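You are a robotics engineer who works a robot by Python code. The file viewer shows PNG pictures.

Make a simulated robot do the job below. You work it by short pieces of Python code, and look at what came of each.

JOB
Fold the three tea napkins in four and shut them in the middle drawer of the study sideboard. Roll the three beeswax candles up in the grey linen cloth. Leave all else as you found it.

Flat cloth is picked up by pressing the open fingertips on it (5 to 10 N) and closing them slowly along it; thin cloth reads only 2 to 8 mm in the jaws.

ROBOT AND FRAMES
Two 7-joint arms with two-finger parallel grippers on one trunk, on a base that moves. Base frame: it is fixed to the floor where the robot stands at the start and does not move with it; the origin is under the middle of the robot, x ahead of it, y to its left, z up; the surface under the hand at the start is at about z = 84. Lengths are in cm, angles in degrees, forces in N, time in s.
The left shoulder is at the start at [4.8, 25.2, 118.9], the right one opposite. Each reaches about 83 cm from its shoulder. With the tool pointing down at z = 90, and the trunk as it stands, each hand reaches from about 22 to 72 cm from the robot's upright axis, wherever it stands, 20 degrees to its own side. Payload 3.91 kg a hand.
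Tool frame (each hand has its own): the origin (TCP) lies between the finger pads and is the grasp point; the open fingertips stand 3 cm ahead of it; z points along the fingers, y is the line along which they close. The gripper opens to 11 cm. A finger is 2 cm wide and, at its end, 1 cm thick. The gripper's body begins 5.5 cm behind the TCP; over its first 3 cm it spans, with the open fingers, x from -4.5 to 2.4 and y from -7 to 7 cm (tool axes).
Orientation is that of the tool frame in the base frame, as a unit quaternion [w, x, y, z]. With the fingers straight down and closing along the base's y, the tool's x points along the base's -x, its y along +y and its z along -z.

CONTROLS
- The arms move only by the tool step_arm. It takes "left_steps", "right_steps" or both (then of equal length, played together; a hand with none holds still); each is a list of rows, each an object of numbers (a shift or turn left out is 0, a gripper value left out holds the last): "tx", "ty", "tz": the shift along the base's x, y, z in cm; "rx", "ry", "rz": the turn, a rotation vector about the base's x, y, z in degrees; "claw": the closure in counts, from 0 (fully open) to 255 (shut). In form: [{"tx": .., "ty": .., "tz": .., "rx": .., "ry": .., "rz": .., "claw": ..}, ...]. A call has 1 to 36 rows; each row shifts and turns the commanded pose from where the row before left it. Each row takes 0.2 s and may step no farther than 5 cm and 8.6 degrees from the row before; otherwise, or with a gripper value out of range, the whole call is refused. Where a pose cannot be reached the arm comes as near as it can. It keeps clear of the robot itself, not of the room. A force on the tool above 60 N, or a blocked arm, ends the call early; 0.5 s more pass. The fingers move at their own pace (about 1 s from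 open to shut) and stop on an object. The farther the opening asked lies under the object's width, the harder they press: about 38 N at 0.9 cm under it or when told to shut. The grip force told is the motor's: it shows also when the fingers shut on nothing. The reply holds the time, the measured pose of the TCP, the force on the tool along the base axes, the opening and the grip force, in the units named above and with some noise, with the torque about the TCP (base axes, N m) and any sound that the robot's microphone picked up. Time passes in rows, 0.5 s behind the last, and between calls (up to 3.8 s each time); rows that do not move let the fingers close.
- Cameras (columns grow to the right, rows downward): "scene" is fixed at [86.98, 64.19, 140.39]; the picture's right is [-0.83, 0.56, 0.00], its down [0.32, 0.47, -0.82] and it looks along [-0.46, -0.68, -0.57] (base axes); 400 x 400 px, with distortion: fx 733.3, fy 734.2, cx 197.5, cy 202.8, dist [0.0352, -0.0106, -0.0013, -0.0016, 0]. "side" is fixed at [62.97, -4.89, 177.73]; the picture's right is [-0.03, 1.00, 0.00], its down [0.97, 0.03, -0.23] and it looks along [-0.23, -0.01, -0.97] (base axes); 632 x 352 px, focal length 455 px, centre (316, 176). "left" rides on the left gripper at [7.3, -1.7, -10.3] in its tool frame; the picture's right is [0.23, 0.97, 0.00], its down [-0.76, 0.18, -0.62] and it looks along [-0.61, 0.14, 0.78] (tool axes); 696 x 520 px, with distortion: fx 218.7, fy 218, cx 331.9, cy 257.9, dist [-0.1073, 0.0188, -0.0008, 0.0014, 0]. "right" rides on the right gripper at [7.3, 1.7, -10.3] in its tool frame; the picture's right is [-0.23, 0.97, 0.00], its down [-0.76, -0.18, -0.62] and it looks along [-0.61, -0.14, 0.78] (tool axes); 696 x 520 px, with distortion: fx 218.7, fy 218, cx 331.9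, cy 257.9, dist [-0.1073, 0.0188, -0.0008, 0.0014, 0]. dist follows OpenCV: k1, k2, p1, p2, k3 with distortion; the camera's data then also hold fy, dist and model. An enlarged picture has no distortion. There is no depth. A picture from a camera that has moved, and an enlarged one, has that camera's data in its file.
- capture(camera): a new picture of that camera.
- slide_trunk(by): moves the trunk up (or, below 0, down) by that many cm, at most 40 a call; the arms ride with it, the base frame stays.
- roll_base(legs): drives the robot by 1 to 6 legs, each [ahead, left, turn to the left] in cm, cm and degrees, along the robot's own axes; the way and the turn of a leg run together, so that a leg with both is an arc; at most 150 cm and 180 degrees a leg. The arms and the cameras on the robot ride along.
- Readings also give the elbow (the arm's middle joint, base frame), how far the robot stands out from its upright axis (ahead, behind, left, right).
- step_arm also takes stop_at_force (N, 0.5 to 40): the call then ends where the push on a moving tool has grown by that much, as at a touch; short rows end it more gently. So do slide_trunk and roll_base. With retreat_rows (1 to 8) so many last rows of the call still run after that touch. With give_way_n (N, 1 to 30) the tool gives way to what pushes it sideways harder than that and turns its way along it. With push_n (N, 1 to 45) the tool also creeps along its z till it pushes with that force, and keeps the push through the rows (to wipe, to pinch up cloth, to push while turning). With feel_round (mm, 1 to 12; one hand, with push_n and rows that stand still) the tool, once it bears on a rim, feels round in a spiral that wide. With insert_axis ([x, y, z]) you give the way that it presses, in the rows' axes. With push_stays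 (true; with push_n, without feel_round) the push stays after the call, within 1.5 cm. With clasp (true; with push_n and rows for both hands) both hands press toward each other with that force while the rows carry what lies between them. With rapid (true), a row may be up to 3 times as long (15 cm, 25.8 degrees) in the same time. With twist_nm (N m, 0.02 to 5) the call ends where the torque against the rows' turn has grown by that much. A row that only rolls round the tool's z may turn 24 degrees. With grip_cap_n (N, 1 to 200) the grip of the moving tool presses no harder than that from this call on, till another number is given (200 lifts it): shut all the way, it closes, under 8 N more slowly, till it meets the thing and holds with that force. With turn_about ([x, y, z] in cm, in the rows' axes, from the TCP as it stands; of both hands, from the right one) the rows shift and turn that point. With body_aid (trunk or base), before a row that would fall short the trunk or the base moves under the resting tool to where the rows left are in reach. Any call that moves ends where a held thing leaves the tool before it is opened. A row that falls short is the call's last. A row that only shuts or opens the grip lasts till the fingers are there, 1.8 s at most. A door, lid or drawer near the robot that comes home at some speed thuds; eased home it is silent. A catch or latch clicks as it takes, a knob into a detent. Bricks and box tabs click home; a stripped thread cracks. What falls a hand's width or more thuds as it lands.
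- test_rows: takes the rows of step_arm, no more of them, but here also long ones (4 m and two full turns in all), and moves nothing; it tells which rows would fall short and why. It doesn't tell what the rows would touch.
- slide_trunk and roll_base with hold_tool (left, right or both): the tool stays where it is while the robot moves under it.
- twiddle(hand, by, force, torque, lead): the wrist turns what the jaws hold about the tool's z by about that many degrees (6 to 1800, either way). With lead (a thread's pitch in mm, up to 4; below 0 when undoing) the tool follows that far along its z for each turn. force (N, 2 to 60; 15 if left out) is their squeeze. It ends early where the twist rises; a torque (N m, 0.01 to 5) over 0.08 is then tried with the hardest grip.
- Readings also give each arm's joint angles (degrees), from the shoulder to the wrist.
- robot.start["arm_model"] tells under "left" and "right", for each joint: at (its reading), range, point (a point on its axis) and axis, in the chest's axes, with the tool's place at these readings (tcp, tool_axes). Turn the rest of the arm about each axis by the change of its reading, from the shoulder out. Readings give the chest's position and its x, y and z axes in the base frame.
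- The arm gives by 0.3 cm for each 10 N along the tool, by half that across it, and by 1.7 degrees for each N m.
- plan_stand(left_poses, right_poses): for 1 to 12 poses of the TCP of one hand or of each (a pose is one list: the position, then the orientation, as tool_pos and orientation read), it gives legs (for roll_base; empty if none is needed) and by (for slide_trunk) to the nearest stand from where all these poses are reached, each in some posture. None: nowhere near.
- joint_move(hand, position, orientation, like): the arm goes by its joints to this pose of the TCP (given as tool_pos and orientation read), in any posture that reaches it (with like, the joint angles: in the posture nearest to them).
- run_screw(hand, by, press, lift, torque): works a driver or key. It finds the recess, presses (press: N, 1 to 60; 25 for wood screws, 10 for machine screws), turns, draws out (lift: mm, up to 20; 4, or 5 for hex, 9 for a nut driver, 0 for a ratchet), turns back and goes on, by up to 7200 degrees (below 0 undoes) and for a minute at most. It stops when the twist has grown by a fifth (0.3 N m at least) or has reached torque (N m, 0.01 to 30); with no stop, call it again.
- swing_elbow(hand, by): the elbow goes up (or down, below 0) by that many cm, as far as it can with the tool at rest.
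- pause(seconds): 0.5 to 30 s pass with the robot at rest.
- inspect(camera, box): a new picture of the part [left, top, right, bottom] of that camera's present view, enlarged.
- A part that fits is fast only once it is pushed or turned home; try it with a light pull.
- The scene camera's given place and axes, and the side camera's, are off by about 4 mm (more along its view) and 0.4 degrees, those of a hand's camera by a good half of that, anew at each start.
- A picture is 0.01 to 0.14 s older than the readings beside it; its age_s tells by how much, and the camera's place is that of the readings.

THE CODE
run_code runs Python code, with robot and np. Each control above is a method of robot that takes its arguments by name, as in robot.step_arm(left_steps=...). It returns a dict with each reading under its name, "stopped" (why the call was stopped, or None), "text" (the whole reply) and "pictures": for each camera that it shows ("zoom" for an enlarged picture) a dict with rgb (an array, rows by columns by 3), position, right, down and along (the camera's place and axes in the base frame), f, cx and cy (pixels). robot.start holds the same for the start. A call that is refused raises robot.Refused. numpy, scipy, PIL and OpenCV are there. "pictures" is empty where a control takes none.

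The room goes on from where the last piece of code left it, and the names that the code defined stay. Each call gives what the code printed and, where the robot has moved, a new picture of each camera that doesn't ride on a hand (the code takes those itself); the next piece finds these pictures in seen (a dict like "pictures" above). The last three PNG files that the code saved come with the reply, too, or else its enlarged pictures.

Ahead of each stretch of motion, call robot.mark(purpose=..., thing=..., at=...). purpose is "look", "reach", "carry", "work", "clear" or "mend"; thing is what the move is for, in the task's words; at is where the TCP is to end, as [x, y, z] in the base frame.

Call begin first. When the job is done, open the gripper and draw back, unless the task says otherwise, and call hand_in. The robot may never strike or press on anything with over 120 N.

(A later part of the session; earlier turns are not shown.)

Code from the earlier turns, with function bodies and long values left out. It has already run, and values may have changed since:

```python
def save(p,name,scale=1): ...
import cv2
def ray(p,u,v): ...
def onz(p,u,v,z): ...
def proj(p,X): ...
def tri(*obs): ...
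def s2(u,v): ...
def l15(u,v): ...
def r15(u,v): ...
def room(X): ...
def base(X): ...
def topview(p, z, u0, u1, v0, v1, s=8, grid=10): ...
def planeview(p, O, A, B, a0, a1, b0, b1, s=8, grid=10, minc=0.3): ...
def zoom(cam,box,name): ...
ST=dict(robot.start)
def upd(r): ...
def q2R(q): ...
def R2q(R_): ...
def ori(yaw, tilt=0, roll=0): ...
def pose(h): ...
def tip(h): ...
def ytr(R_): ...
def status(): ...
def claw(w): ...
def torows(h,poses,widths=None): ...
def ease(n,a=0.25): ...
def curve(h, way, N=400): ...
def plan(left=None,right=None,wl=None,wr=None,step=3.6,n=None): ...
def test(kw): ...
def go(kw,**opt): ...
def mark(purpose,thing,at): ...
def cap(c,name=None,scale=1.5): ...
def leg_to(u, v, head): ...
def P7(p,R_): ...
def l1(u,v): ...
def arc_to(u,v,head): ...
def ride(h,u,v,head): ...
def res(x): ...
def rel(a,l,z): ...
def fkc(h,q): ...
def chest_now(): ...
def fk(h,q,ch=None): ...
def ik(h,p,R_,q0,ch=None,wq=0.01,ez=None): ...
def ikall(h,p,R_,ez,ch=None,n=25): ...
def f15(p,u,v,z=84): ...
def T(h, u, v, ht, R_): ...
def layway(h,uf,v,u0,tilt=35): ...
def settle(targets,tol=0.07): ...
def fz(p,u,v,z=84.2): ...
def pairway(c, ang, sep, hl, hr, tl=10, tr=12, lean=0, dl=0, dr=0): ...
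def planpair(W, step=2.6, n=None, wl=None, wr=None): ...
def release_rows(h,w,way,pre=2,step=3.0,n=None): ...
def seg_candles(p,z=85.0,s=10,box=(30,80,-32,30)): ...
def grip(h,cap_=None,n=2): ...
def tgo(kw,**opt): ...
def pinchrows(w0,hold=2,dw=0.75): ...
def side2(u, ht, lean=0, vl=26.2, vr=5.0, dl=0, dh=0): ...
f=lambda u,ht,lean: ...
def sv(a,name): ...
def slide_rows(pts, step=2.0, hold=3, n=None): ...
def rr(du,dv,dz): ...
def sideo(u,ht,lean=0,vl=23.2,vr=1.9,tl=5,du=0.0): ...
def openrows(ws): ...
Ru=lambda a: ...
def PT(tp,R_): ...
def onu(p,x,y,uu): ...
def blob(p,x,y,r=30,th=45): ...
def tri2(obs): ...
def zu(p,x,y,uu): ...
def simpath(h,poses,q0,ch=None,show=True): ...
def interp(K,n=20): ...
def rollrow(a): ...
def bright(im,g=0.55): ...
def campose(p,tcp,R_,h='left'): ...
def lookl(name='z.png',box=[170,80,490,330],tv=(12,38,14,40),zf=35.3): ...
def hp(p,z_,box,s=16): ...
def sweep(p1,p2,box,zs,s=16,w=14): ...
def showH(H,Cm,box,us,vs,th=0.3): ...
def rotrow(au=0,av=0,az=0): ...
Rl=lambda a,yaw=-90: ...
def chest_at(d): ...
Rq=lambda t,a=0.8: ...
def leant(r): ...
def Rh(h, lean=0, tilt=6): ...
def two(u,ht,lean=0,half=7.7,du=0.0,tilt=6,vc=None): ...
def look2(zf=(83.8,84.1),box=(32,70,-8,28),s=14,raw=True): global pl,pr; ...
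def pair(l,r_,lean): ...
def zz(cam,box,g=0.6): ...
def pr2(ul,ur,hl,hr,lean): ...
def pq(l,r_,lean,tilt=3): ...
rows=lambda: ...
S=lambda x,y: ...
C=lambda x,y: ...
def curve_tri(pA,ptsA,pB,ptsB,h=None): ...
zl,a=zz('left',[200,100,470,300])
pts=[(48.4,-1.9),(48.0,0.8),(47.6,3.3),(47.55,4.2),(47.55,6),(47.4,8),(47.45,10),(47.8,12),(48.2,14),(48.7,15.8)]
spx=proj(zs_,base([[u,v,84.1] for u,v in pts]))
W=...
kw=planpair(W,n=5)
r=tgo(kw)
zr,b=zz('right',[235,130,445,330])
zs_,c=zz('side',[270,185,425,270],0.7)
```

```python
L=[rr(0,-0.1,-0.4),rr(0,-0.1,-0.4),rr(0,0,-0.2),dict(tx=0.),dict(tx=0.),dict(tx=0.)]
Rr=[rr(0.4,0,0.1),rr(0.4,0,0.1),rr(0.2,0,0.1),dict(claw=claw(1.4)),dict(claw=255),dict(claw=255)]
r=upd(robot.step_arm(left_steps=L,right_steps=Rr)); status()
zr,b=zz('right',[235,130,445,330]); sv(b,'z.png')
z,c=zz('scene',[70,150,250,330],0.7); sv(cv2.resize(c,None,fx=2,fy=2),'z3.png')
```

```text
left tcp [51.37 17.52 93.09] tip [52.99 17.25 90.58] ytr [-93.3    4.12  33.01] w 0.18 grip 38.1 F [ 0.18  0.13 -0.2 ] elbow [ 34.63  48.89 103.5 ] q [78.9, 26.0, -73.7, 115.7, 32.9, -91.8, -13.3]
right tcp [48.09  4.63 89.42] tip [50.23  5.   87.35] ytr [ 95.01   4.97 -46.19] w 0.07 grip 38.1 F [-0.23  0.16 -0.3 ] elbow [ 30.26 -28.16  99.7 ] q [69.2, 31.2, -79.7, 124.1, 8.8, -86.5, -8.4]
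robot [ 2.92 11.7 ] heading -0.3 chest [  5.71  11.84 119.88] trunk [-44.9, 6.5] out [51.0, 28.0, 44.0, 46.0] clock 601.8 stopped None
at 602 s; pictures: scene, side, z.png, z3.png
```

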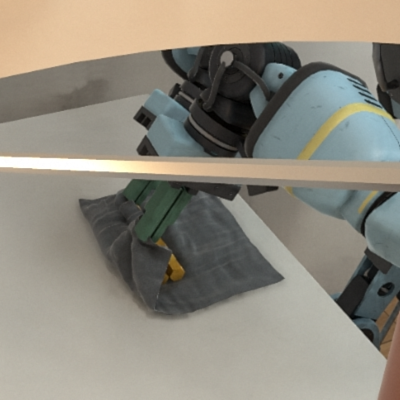

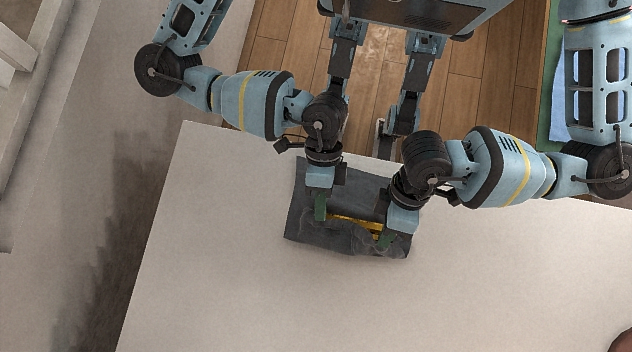

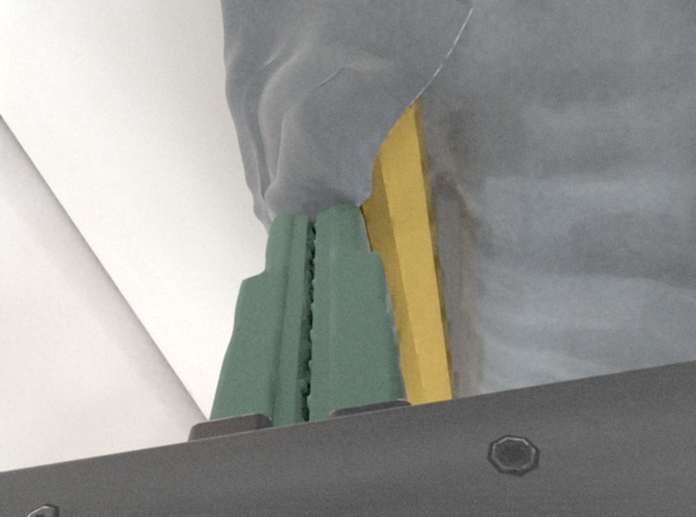

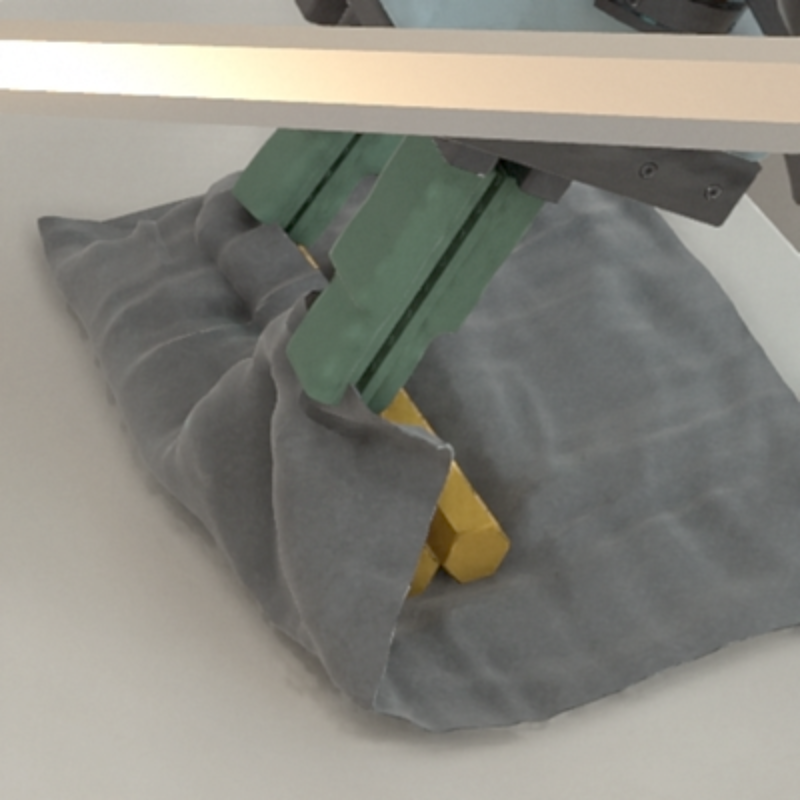

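```python
def p3(l,r_,ll,lr,vl=17.25,vr=5.0,tl=5,tr=7):
    return (T('left',l[0],vl,l[1],Rh('left',ll,tl)),T('right',r_[0],vr,r_[1],Rh('right',lr,tr)))
W=[p3((53.6,7.0),(51.8,5.7),32,39),p3((55.3,7.0),(54.8,7.1),29,31),p3((58.2,5.9),(58.6,6.4),25,25),p3((60.8,3.3),(61.6,3.7),22,22),p3((62.0,1.2),(63.0,1.2),20,20)]
kw=planpair(W,step=1.7); print(len(kw['left_steps']))
mark('mend','grey linen cloth',W[-1][1][0])
r=tgo(kw); status(); print(leant(r))
look2(box=(44,68,-6,26),s=18)
z,c=zz('scene',[10,170,230,370],0.7); sv(cv2.resize(c,None,fx=2,fy=2),'z3.png')
```

```text
14
left tcp [60.99 17.49 87.72] tip [62.03 17.23 84.91] ytr [-91.46   4.81  20.23] w 0.18 grip 37.6 F [-0.04 -0.92 -0.2 ] elbow [ 36.44  44.24 103.89] q [81.0, 17.4, -70.0, 83.1, 45.9, -80.9, -30.9]
right tcp [61.92  4.71 88.03] tip [62.95  5.08 85.24] ytr [ 92.58   6.71 -20.43] w 0.07 grip 38.2 F [-0.18 -0.13 -0.2 ] elbow [ 36.03 -21.66 103.9 ] q [80.5, 19.0, -67.9, 82.4, 47.5, -78.9, -34.8]
robot [ 2.92 11.7 ] heading -0.3 chest [  5.71  11.84 119.88] trunk [-44.9, 6.5] out [63.0, 28.0, 40.0, 41.0] clock 605.0 stopped None
[]
at 605 s; pictures: scene, side, hands.png, tv.png, z3.png
```

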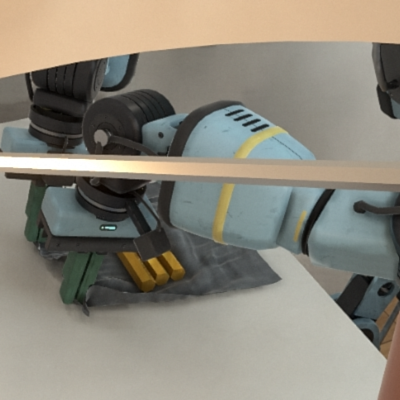

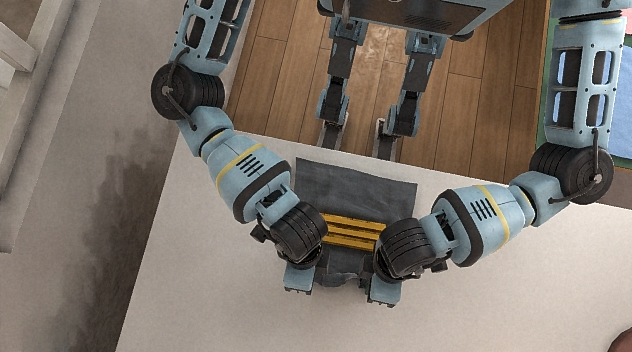

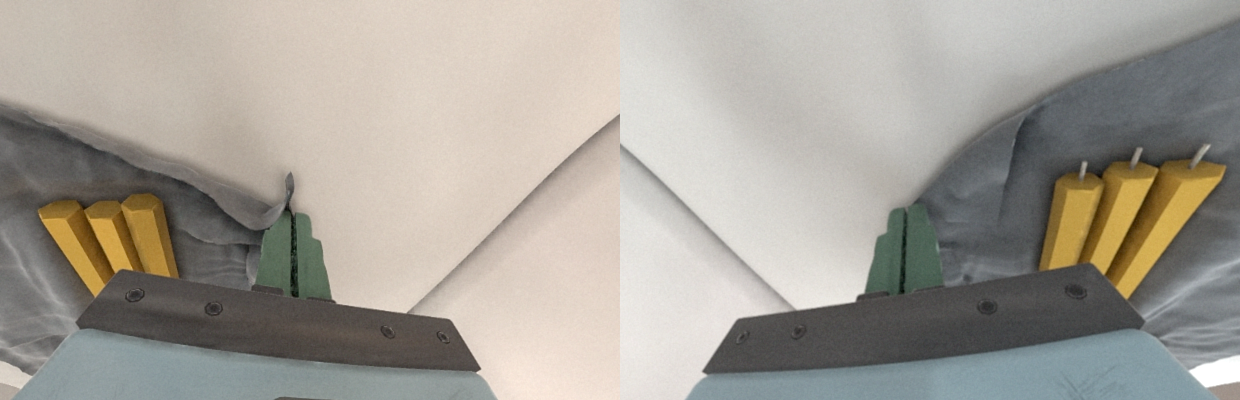

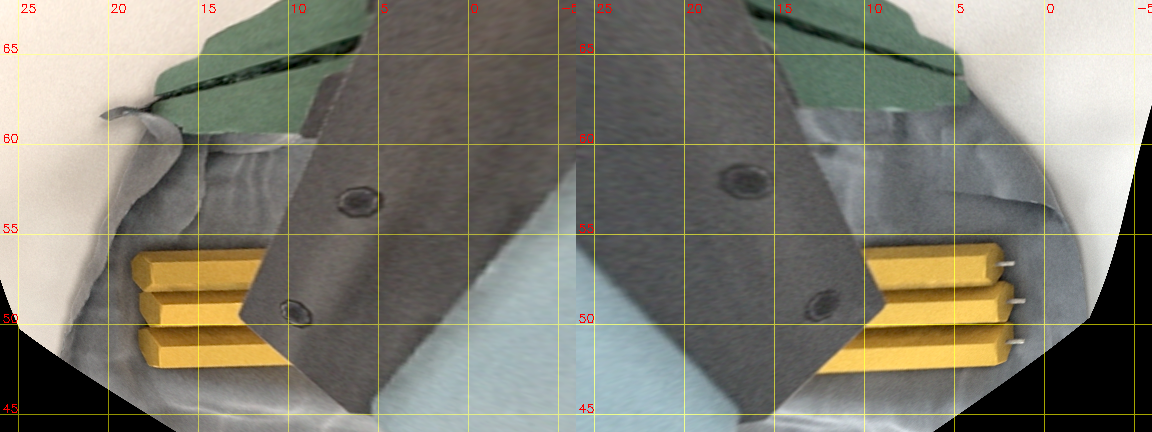

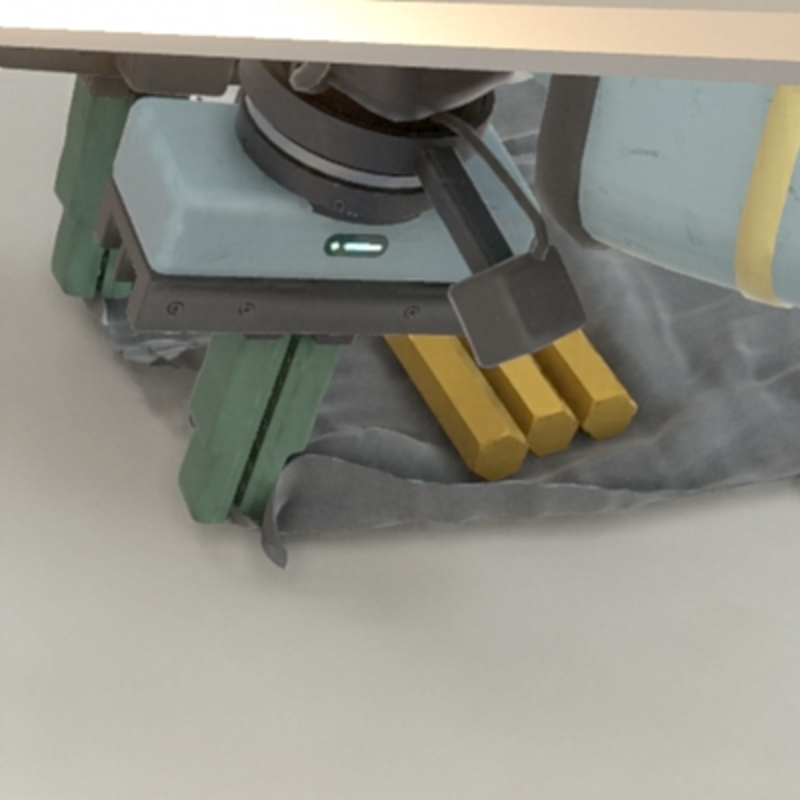

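```python
zl,a=zz('left',[200,120,400,280]); zr,b=zz('right',[290,80,490,260]); sv(np.hstack([a[:517],b[:517]]),'z.png')
zs_,c=zz('side',[270,200,425,310],0.7); sv(cv2.resize(c,None,fx=2,fy=2,interpolation=cv2.INTER_CUBIC),'z1.png')
```

```text
at 605 s; pictures: z.png, z1.png
```

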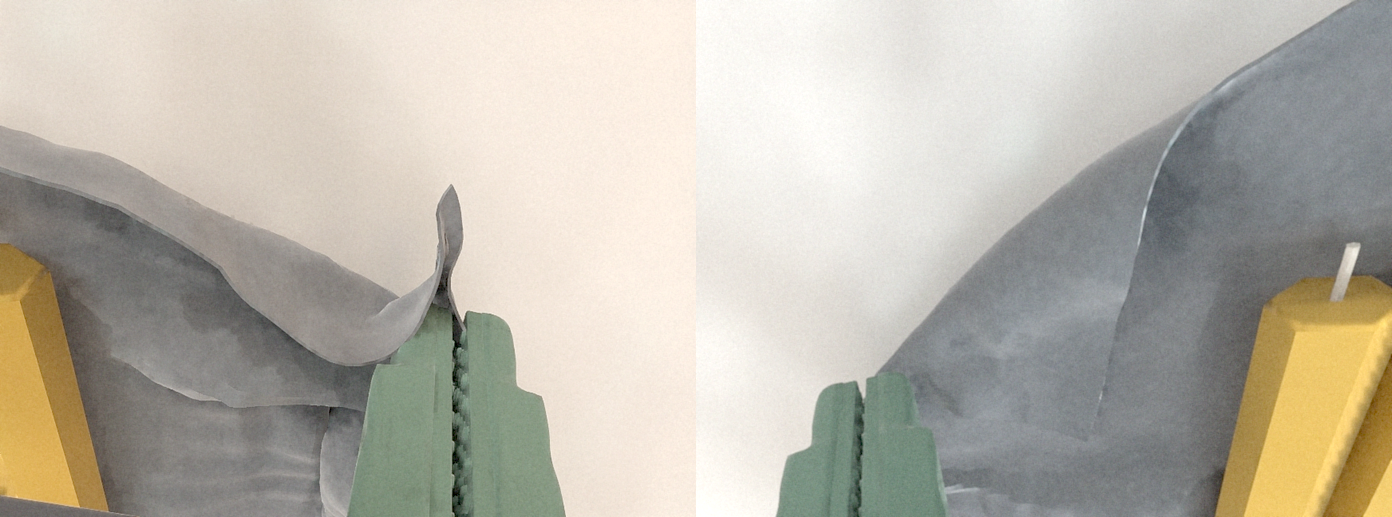

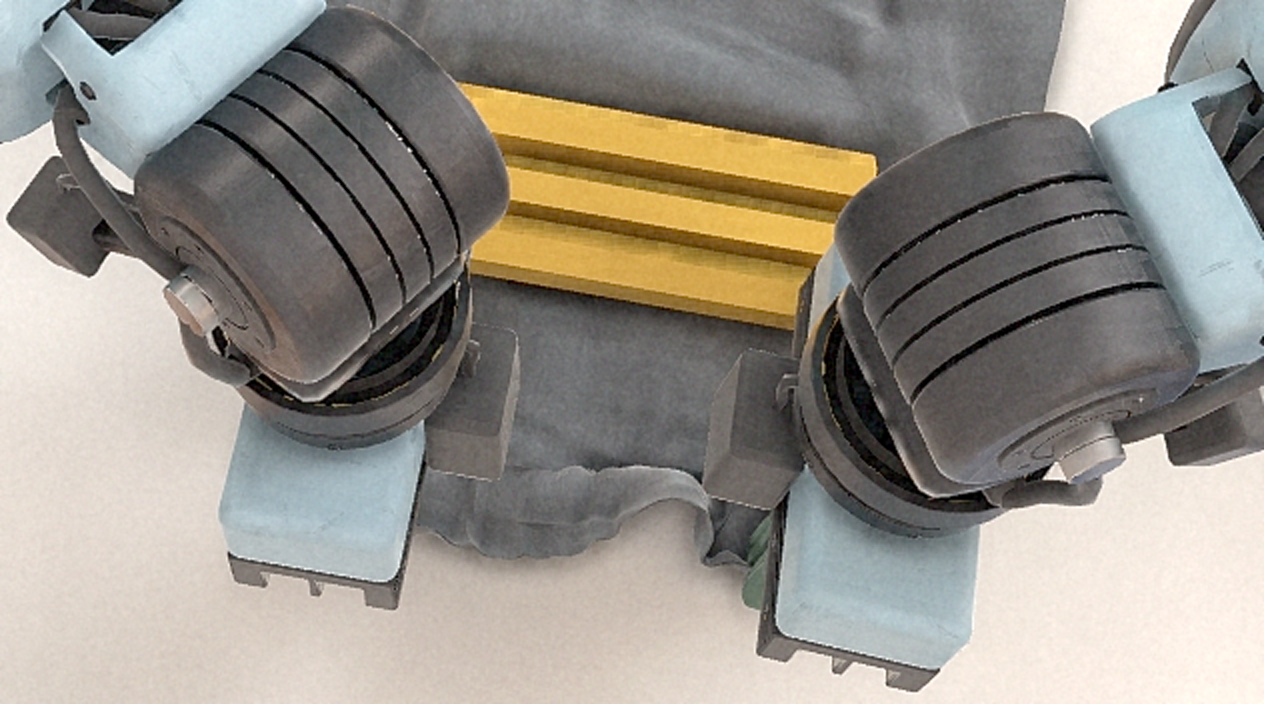

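```python
zs_,c=zz('side',[280,180,420,290],0.7)
zr2=robot.inspect(camera='right',box=[400,120,600,300])['pictures']['zoom']
a=bright(topview(zs_,85.9,46,58,0,20,s=32,grid=1),0.75); b=bright(topview(zr2,85.95,46,58,0,20,s=32,grid=1),0.75)
sv(np.hstack([a,b]),'tv2.png')
```

```text
at 605 s; pictures: tv2.png
```

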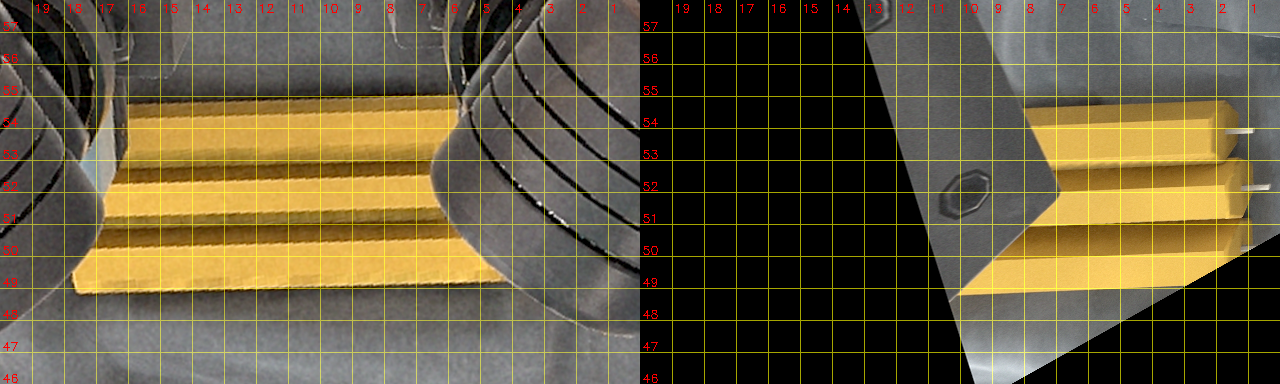

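```python
kw=planpair([(T('left',62.0,19.2,1.4,Rh('left',20,10)),pose('right'))],n=4)
kw['right_steps']=[dict(tx=0.) for _ in range(3)]+[dict(claw=claw(1.4))]
kw['left_steps']+=[dict(tx=0.)]; kw['right_steps']+=[dict(claw=claw(1.4))]
mark('mend','beeswax candles',T('right',50.45,9.0,2.9,Rh('right',0,6))[0])
r=tgo(kw)
Lh=T('left',62.0,19.3,1.4,Rh('left',16,16))
W=[(T('left',62.0,19.2,1.4,Rh('left',19,12)),T('right',62.0,5.0,3.6,Rh('right',18,7))),(T('left',62.0,19.3,1.4,Rh('left',17,15)),T('right',56,6.8,5.0,Rh('right',8,7))),(Lh,T('right',51,8.8,4.0,Rh('right',0,6))),(Lh,T('right',50.45,9.0,2.9,Rh('right',0,6)))]
kw=planpair(W,step=2.6); print(len(kw['left_steps']))
r=tgo(kw); status(); print(leant(r)); tqr=room(ST['right_wrist_torque'])
pr=cap('right'); sv(cv2.resize(bright(pr['rgb'],0.7),None,fx=1.5,fy=1.5,interpolation=cv2.INTER_CUBIC),'right.png')
zr,b=zz('right',[250,110,420,280]); sv(bright(topview(zr,85.95,46,58,2,16,s=40,grid=1),0.75),'tv2.png')
zl,a=zz('left',[160,100,420,300]); sv(a,'z.png')
```

```text
8
left tcp [61.23 20.12 87.85] tip [62.03 19.28 85.08] ytr [-94.55  15.66  16.82] w 0.18 grip 38.2 F [ 0.3  -0.56 -0.3 ] elbow [ 35.09  47.94 103.5 ] q [78.9, 24.0, -65.2, 83.8, 57.7, -73.5, -40.1]
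right tcp [50.41  8.76 89.95] tip [50.41  9.08 86.97] ytr [90.21  6.02  0.03] w 1.37 grip 0.1 F [ 0.12 -0.08 -0.1 ] elbow [ 36.13 -20.01 103.21] q [79.7, 16.0, -66.8, 92.8, 62.5, -97.8, -22.7]
robot [ 2.92 11.7 ] heading -0.3 chest [  5.73  11.83 119.84] trunk [-44.9, 6.5] out [63.0, 28.0, 44.0, 39.0] clock 608.2 stopped None
[]
at 608 s; pictures: scene, side, right.png, tv2.png, z.png
```

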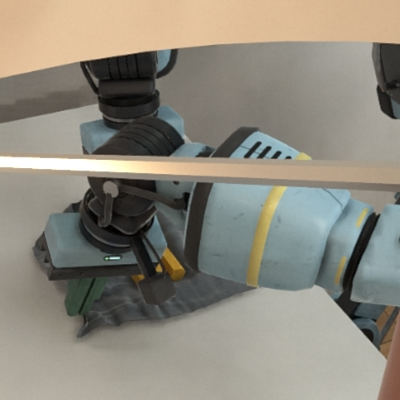

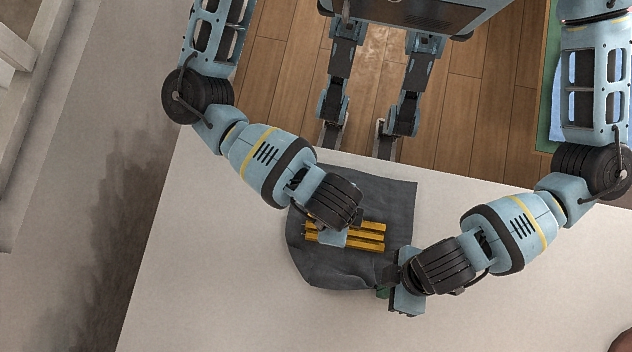

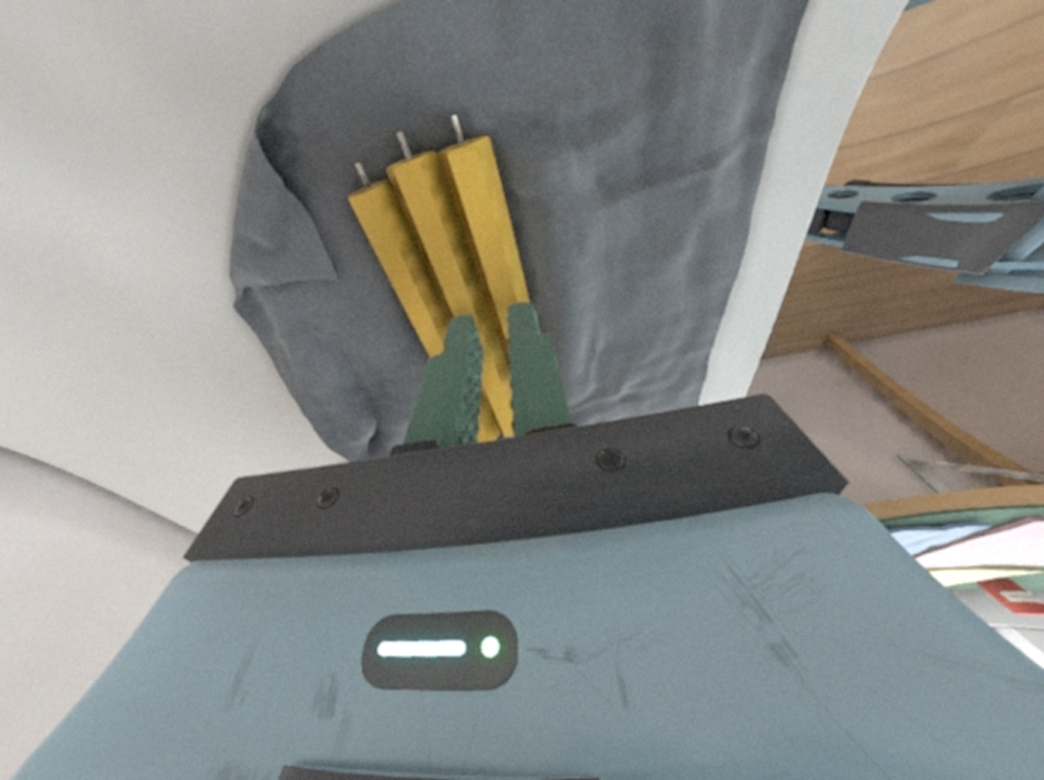

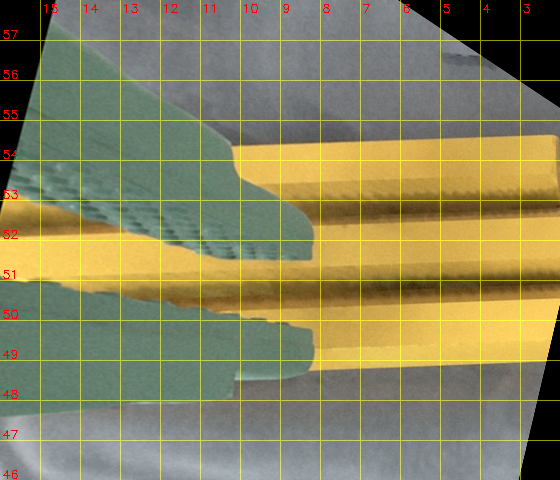

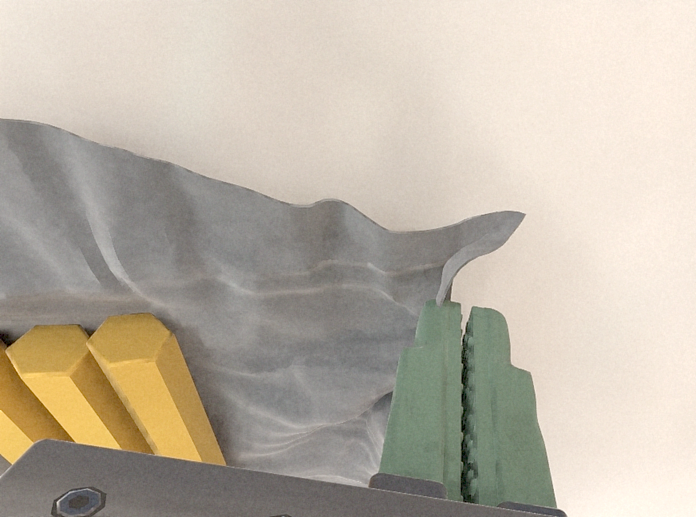

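```python
rows=[rr(0.4,0,-0.4),rr(0,0,-0.3)]+[dict(tx=0.) for _ in range(4)]
for w in (2.0,2.6,3.2,3.8,4.4): rows.append(dict(rr(-0.1,0,0),claw=claw(w)))
rows.append(dict(claw=claw(4.4)))
mark('mend','beeswax candles',pose('right')[0]+[0,0,-1])
r=upd(robot.step_arm(right_steps=rows,push_n=3.5)); status(); print(leant(r))
pr=cap('right'); sv(cv2.resize(bright(pr['rgb'],0.7),None,fx=1.5,fy=1.5,interpolation=cv2.INTER_CUBIC),'right.png')
zr,b=zz('right',[230,90,440,280]); zs_,c=zz('side',[280,180,420,290],0.7)
sv(np.hstack([bright(topview(p_,85.95,45,59,0,20,s=30,grid=1),0.75) for p_ in(zs_,zr)]),'tv2.png')
```

```text
left tcp [61.23 20.12 87.85] tip [62.03 19.28 85.08] ytr [-94.55  15.66  16.82] w 0.18 grip 38.0 F [ 0.38 -0.44 -0.4 ] elbow [ 35.09  47.94 103.5 ] q [78.9, 24.0, -65.2, 83.8, 57.7, -73.5, -40.1]
right tcp [50.4   8.76 88.86] tip [50.39  9.06 85.87] ytr [90.2   5.68  0.16] w 4.37 grip 0.4 F [ 0.92 -0.04  2.8 ] elbow [ 35.93 -19.94 102.81] q [78.9, 15.9, -67.5, 92.0, 61.6, -97.0, -23.3]
robot [ 2.92 11.7 ] heading -0.3 chest [  5.72  11.83 119.84] trunk [-44.9, 6.5] out [63.0, 28.0, 44.0, 39.0] clock 610.8 stopped None
[]
at 611 s; pictures: scene, side, right.png, tv2.png
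```

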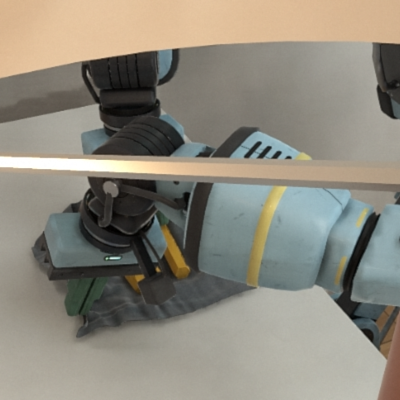

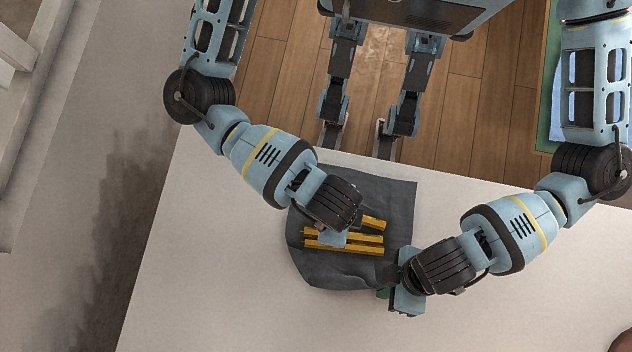

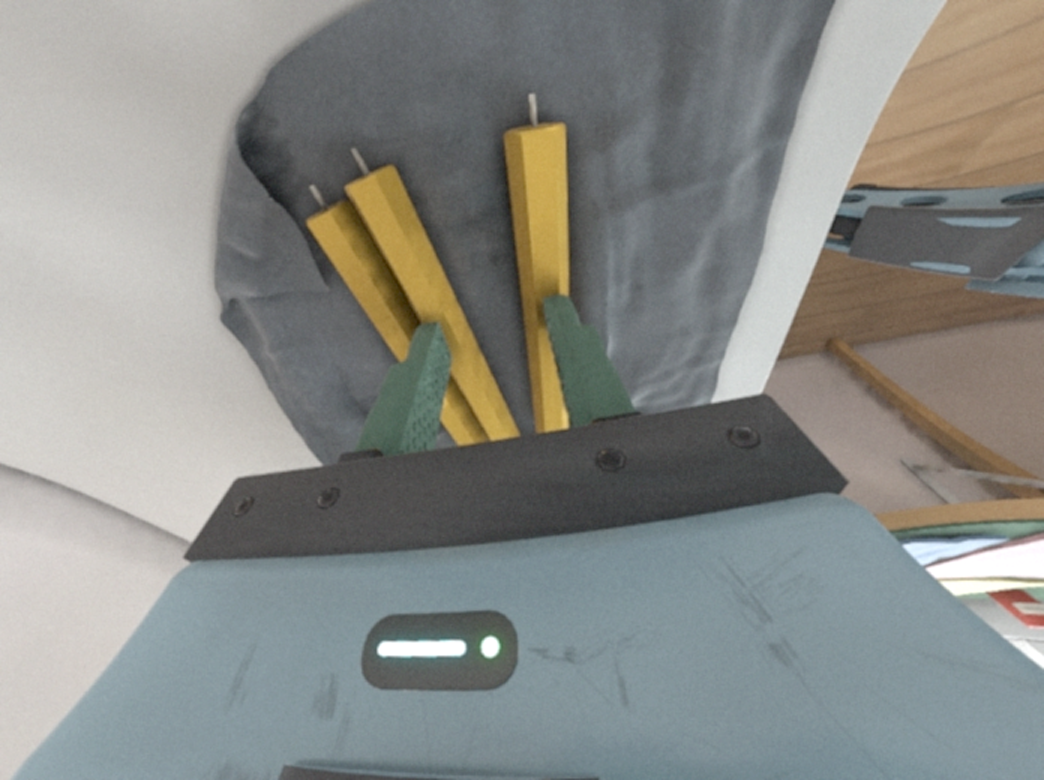

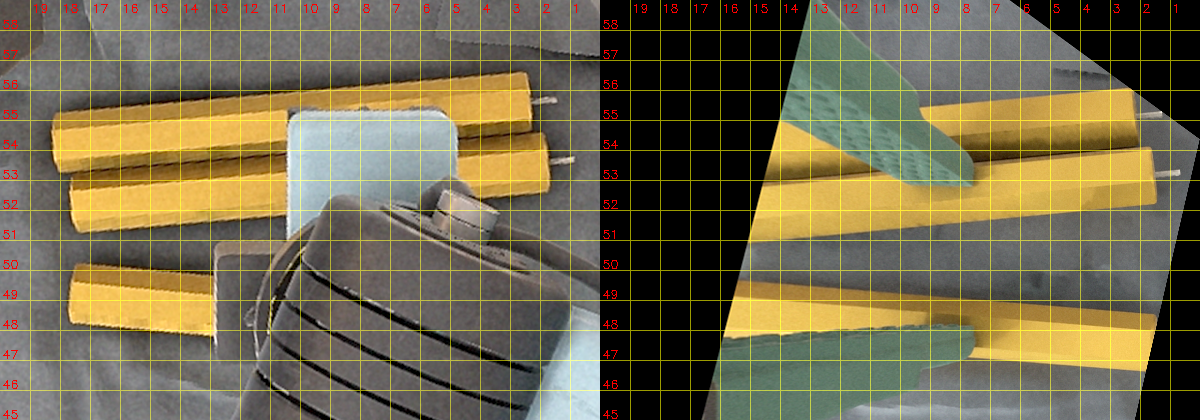

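```python
Rc=lambda yaw,t=3: ori(yaw,t)
way=[T('right',50.2,9.1,2.7,Rc(89,5)),T('right',48.5,9.4,2.7,Rc(84.5)),T('right',48.2,9.5,1.6,Rc(84)),T('right',48.2,9.5,0.45,Rc(84))]
kw=plan(right=way,step=1.5)
for i,rw in enumerate(kw['right_steps']):
    if i>=1: rw['claw']=claw(3.2)
mark('reach','beeswax candle',way[-1][0])
r=tgo(kw); status(); print(leant(r))
zr,b=zz('right',[230,90,440,280]); sv(cv2.resize(b,None,fx=1.4,fy=1.4),'z.png')
```

```text
left tcp [61.24 20.12 87.86] tip [62.05 19.29 85.09] ytr [-94.55  15.57  16.89] w 0.18 grip 38.4 F [ 0.3  -0.56 -0.6 ] elbow [ 35.09  47.94 103.5 ] q [78.9, 24.0, -65.2, 83.8, 57.7, -73.5, -40.1]
right tcp [48.14  9.35 87.35] tip [48.14  9.51 84.35] ytr [84.09  3.07  0.27] w 3.15 grip 0.0 F [-0.06 -0.21 -0.4 ] elbow [ 35.33 -19.33 101.6 ] q [76.7, 15.0, -69.1, 94.8, 58.5, -98.9, -13.9]
robot [ 2.92 11.7 ] heading -0.3 chest [  5.74  11.83 119.84] trunk [-44.9, 6.5] out [63.0, 28.0, 44.0, 38.0] clock 612.5 stopped None
[]
at 612 s; pictures: scene, side, z.png
```

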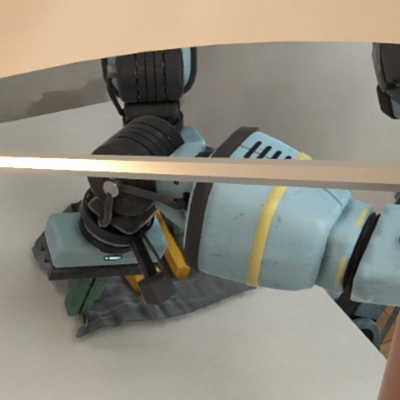

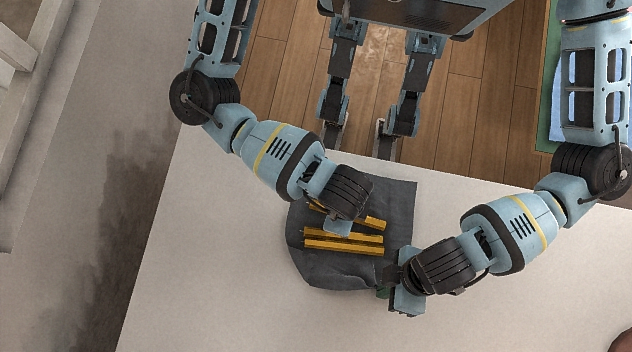

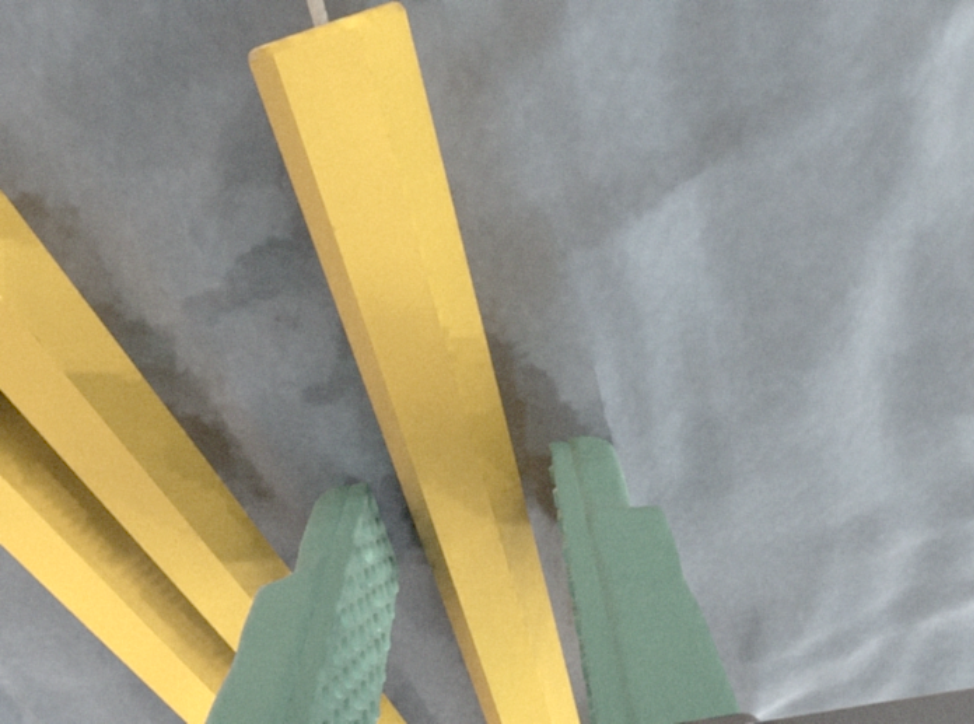

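```python
r=upd(robot.step_arm(right_steps=[dict(rr(0,0,0.1),claw=255),dict(claw=255),dict(claw=255)],grip_cap_n=10)); print(ST['right_width'],ST['right_grasp_force'])
way=[T('right',48.5,9.5,2.2,Rc(85)),T('right',50.5,9.55,3.4,Rc(89)),T('right',53.9,9.6,3.1,Rc(95))]
mark('carry','beeswax candle',T('right',53.9,9.6,2.1,Rc(95))[0])
if ST['right_width']>1.4:
    r=tgo(plan(right=way,step=1.4)); status(); print(leant(r))
zr,b=zz('right',[230,70,440,280]); sv(cv2.resize(b,None,fx=1.4,fy=1.4),'z.png')
zs_,c=zz('side',[280,180,420,290],0.7); sv(cv2.resize(c,None,fx=2,fy=2,interpolation=cv2.INTER_CUBIC),'z1.png')
zl,a=zz('left',[100,160,300,320]); sv(cv2.resize(a,None,fx=1.4,fy=1.4),'z2.png')
```

```text
1.92 8.4
left tcp [61.24 20.11 87.85] tip [62.04 19.27 85.08] ytr [-94.55  15.66  16.82] w 0.18 grip 38.1 F [ 0.4  -0.54 -0.6 ] elbow [ 35.09  47.94 103.5 ] q [78.9, 24.0, -65.2, 83.8, 57.7, -73.5, -40.1]
right tcp [53.9   9.42 90.17] tip [53.89  9.61 87.18] ytr [95.01  3.65 -0.08] w 1.92 grip 8.3 F [ 0.07 -0.39 -0.7 ] elbow [ 37.43 -17.56 104.81] q [83.3, 11.7, -67.7, 82.3, 62.5, -97.7, -32.5]
robot [ 2.91 11.71] heading -0.3 chest [  5.74  11.83 119.84] trunk [-44.9, 6.5] out [63.0, 28.0, 44.0, 37.0] clock 615.4 stopped None
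[]
at 615 s; pictures: scene, side, z.png, z1.png, z2.png
```

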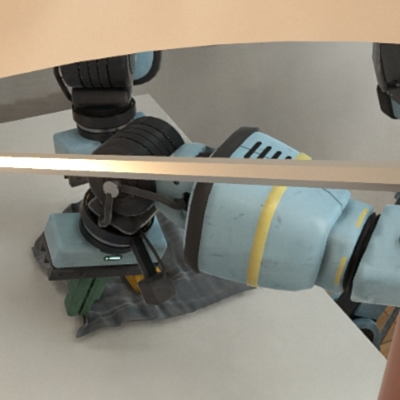

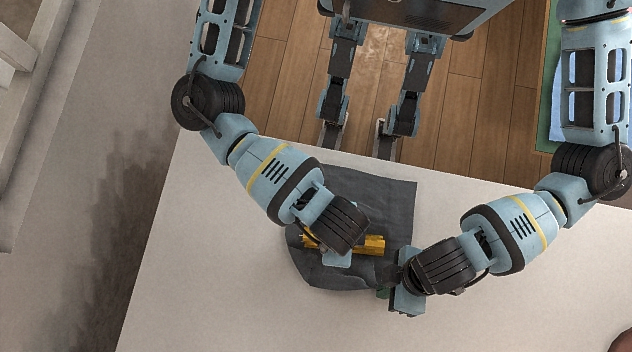

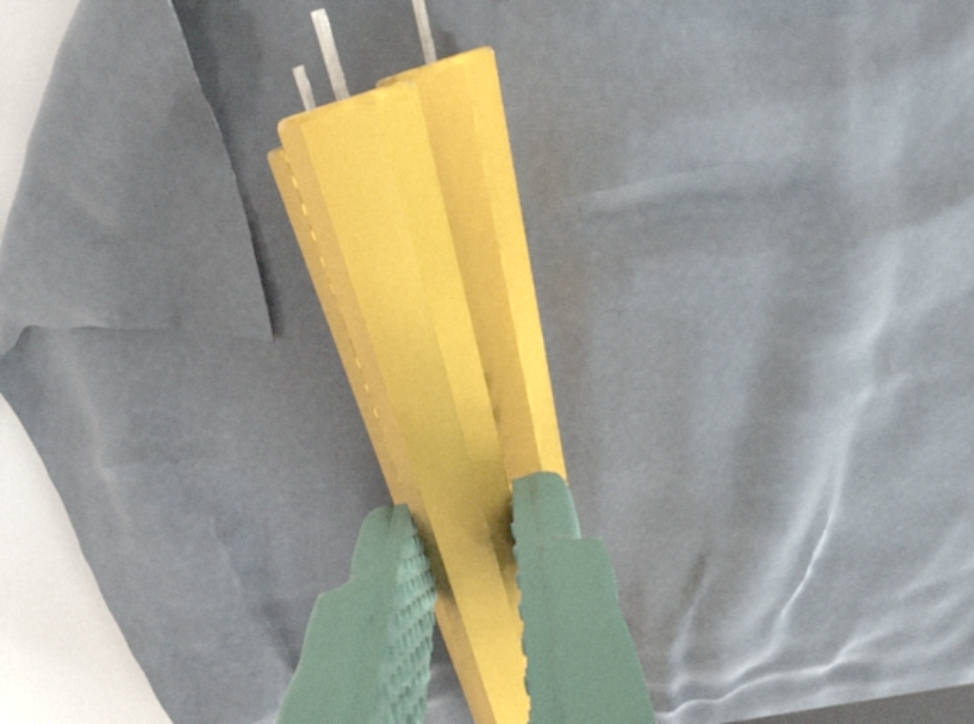

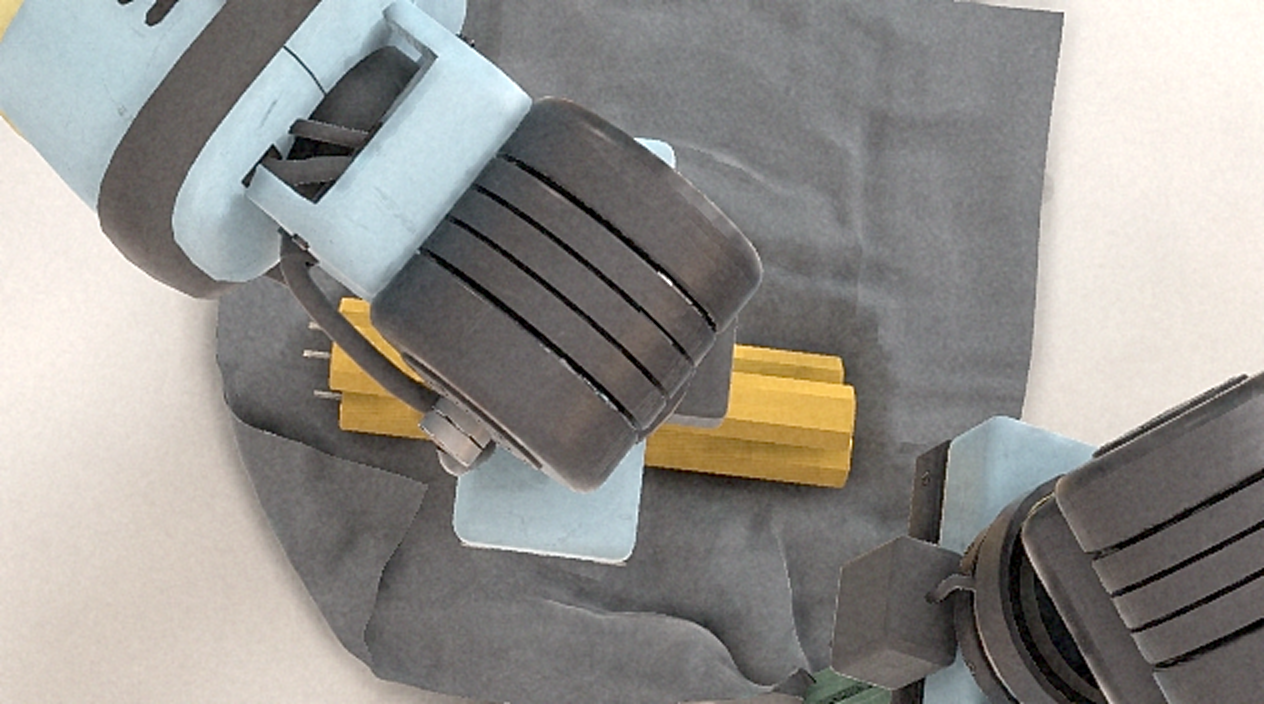

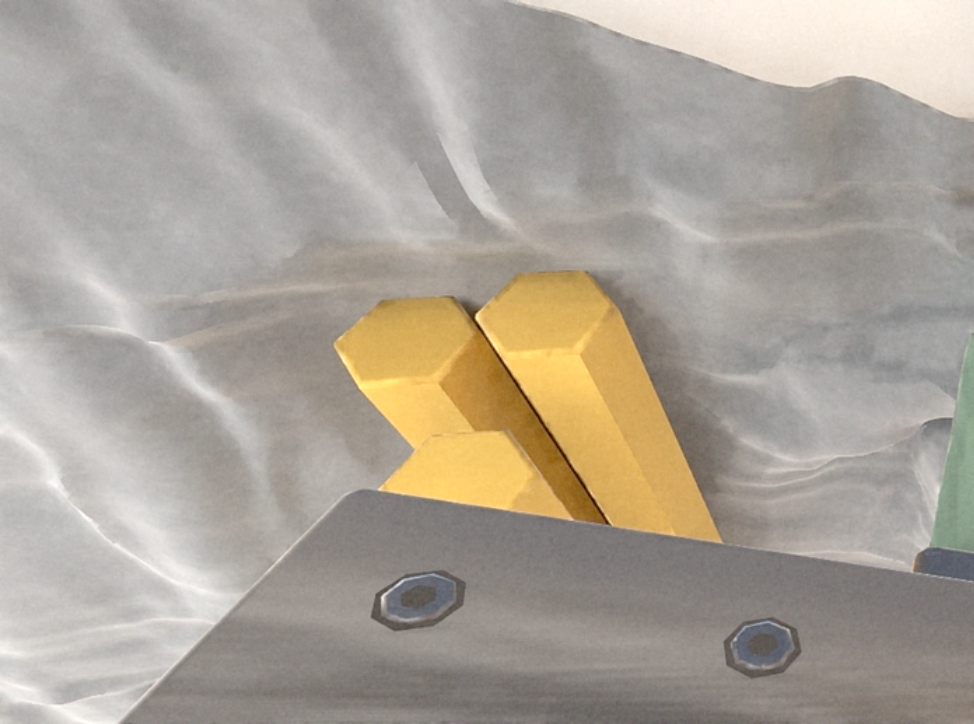

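```python
Z=lambda p,x,y:(p,x/1.4,y/1.4); S=lambda x,y:(zs_,x/2,y/2)
print('wick top ',tri2([S(304,353),Z(zr,318,10)]))
print('wick c3  ',tri2([S(315,393),Z(zr,298,67)]))
print('c2 wick base',room(onz(zr,431/1.4,63/1.4,84.1+0.95)),'c3 wick tip',room(onz(zr,298/1.4,67/1.4,84.1+0.95)),'top wick tip',room(onz(zr,318/1.4,10/1.4,87.18+0.5)))
for nm,(x,y),zz_ in (('c2 end',(405,342),84.65),('c3 end',(546,312),84.65),('top end bottom flat',(468,432),86.4)):
    print(nm,room(onz(zl,x/1.4,y/1.4,zz_)))
for nm,(x,y),zz_ in (('top L near corner',(856,386),87.7),('top L far corner',(851,452),87.7),('c2 near corner',(842,357),85.0),('c3 far corner',(846,486),85.0),('top R near',(334,326),87.7),('top R far',(330,388),87.7),('c2 R near',(342,298),85.0),('c3 R far',(340,429),85.0)):
    print(nm,room(onz(zs_,x/2,y/2,zz_)))
```

```text
wick top  (array([54.74,  0.89, 87.98]), [0.13148691896378897, 0.13148691896378825])
wick c3   (array([55.67,  1.36, 85.27]), [0.11482209707322094, 0.11482209707322318])
c2 wick base [53.54  1.51 85.05] c3 wick tip [55.73  1.25 85.05] top wick tip [54.79  0.75 87.68]
c2 end [51.65 18.15 84.65]
c3 end [53.71 18.8  84.65]
top end bottom flat [52.71 18.16 86.4 ]
top L near corner [52.27 17.85 87.7 ]
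top L far corner [54.28 18.04 87.7 ]
c2 near corner [51.13 17.61 85.  ]
c3 far corner [55.09 18.42 85.  ]
top R near [53.71  1.74 87.7 ]
top R far [55.59  2.02 87.7 ]
c2 R near [52.51  1.67 85.  ]
c3 R far [56.57  2.47 85.  ]
at 615 s; pictures: none, as the robot has not moved
```

```python
r=upd(robot.step_arm(right_steps=[rr(-0.1,0,-0.3),rr(0,0,-0.25),rr(0,0,-0.2),rr(0,0,-0.15),rr(0,0,-0.1),dict(tx=0.),dict(tx=0.)],stop_at_force=3)); status(); print(ST.get('right_mean force'))
zl,a=zz('left',[100,160,300,320]); sv(cv2.resize(a,None,fx=1.4,fy=1.4),'z2.png')
```

```text
left tcp [61.23 20.13 87.85] tip [62.03 19.29 85.08] ytr [-94.55  15.66  16.82] w 0.18 grip 37.7 F [ 0.17 -0.38 -0.3 ] elbow [ 35.09  47.94 103.5 ] q [78.9, 24.0, -65.2, 83.8, 57.7, -73.5, -40.1]
right tcp [53.83  9.43 89.16] tip [53.82  9.61 86.17] ytr [94.94  3.41 -0.17] w 1.92 grip 8.0 F [0.  0.  1.1] elbow [ 37.2  -17.46 104.42] q [82.5, 11.6, -68.2, 81.8, 61.7, -96.8, -32.7]
robot [ 2.92 11.7 ] heading -0.3 chest [  5.71  11.84 119.84] trunk [-44.9, 6.5] out [63.0, 28.0, 44.0, 37.0] clock 617.0 stopped None
[-0.15, -0.08, 0.89]
at 617 s; pictures: scene, side, z2.png
```

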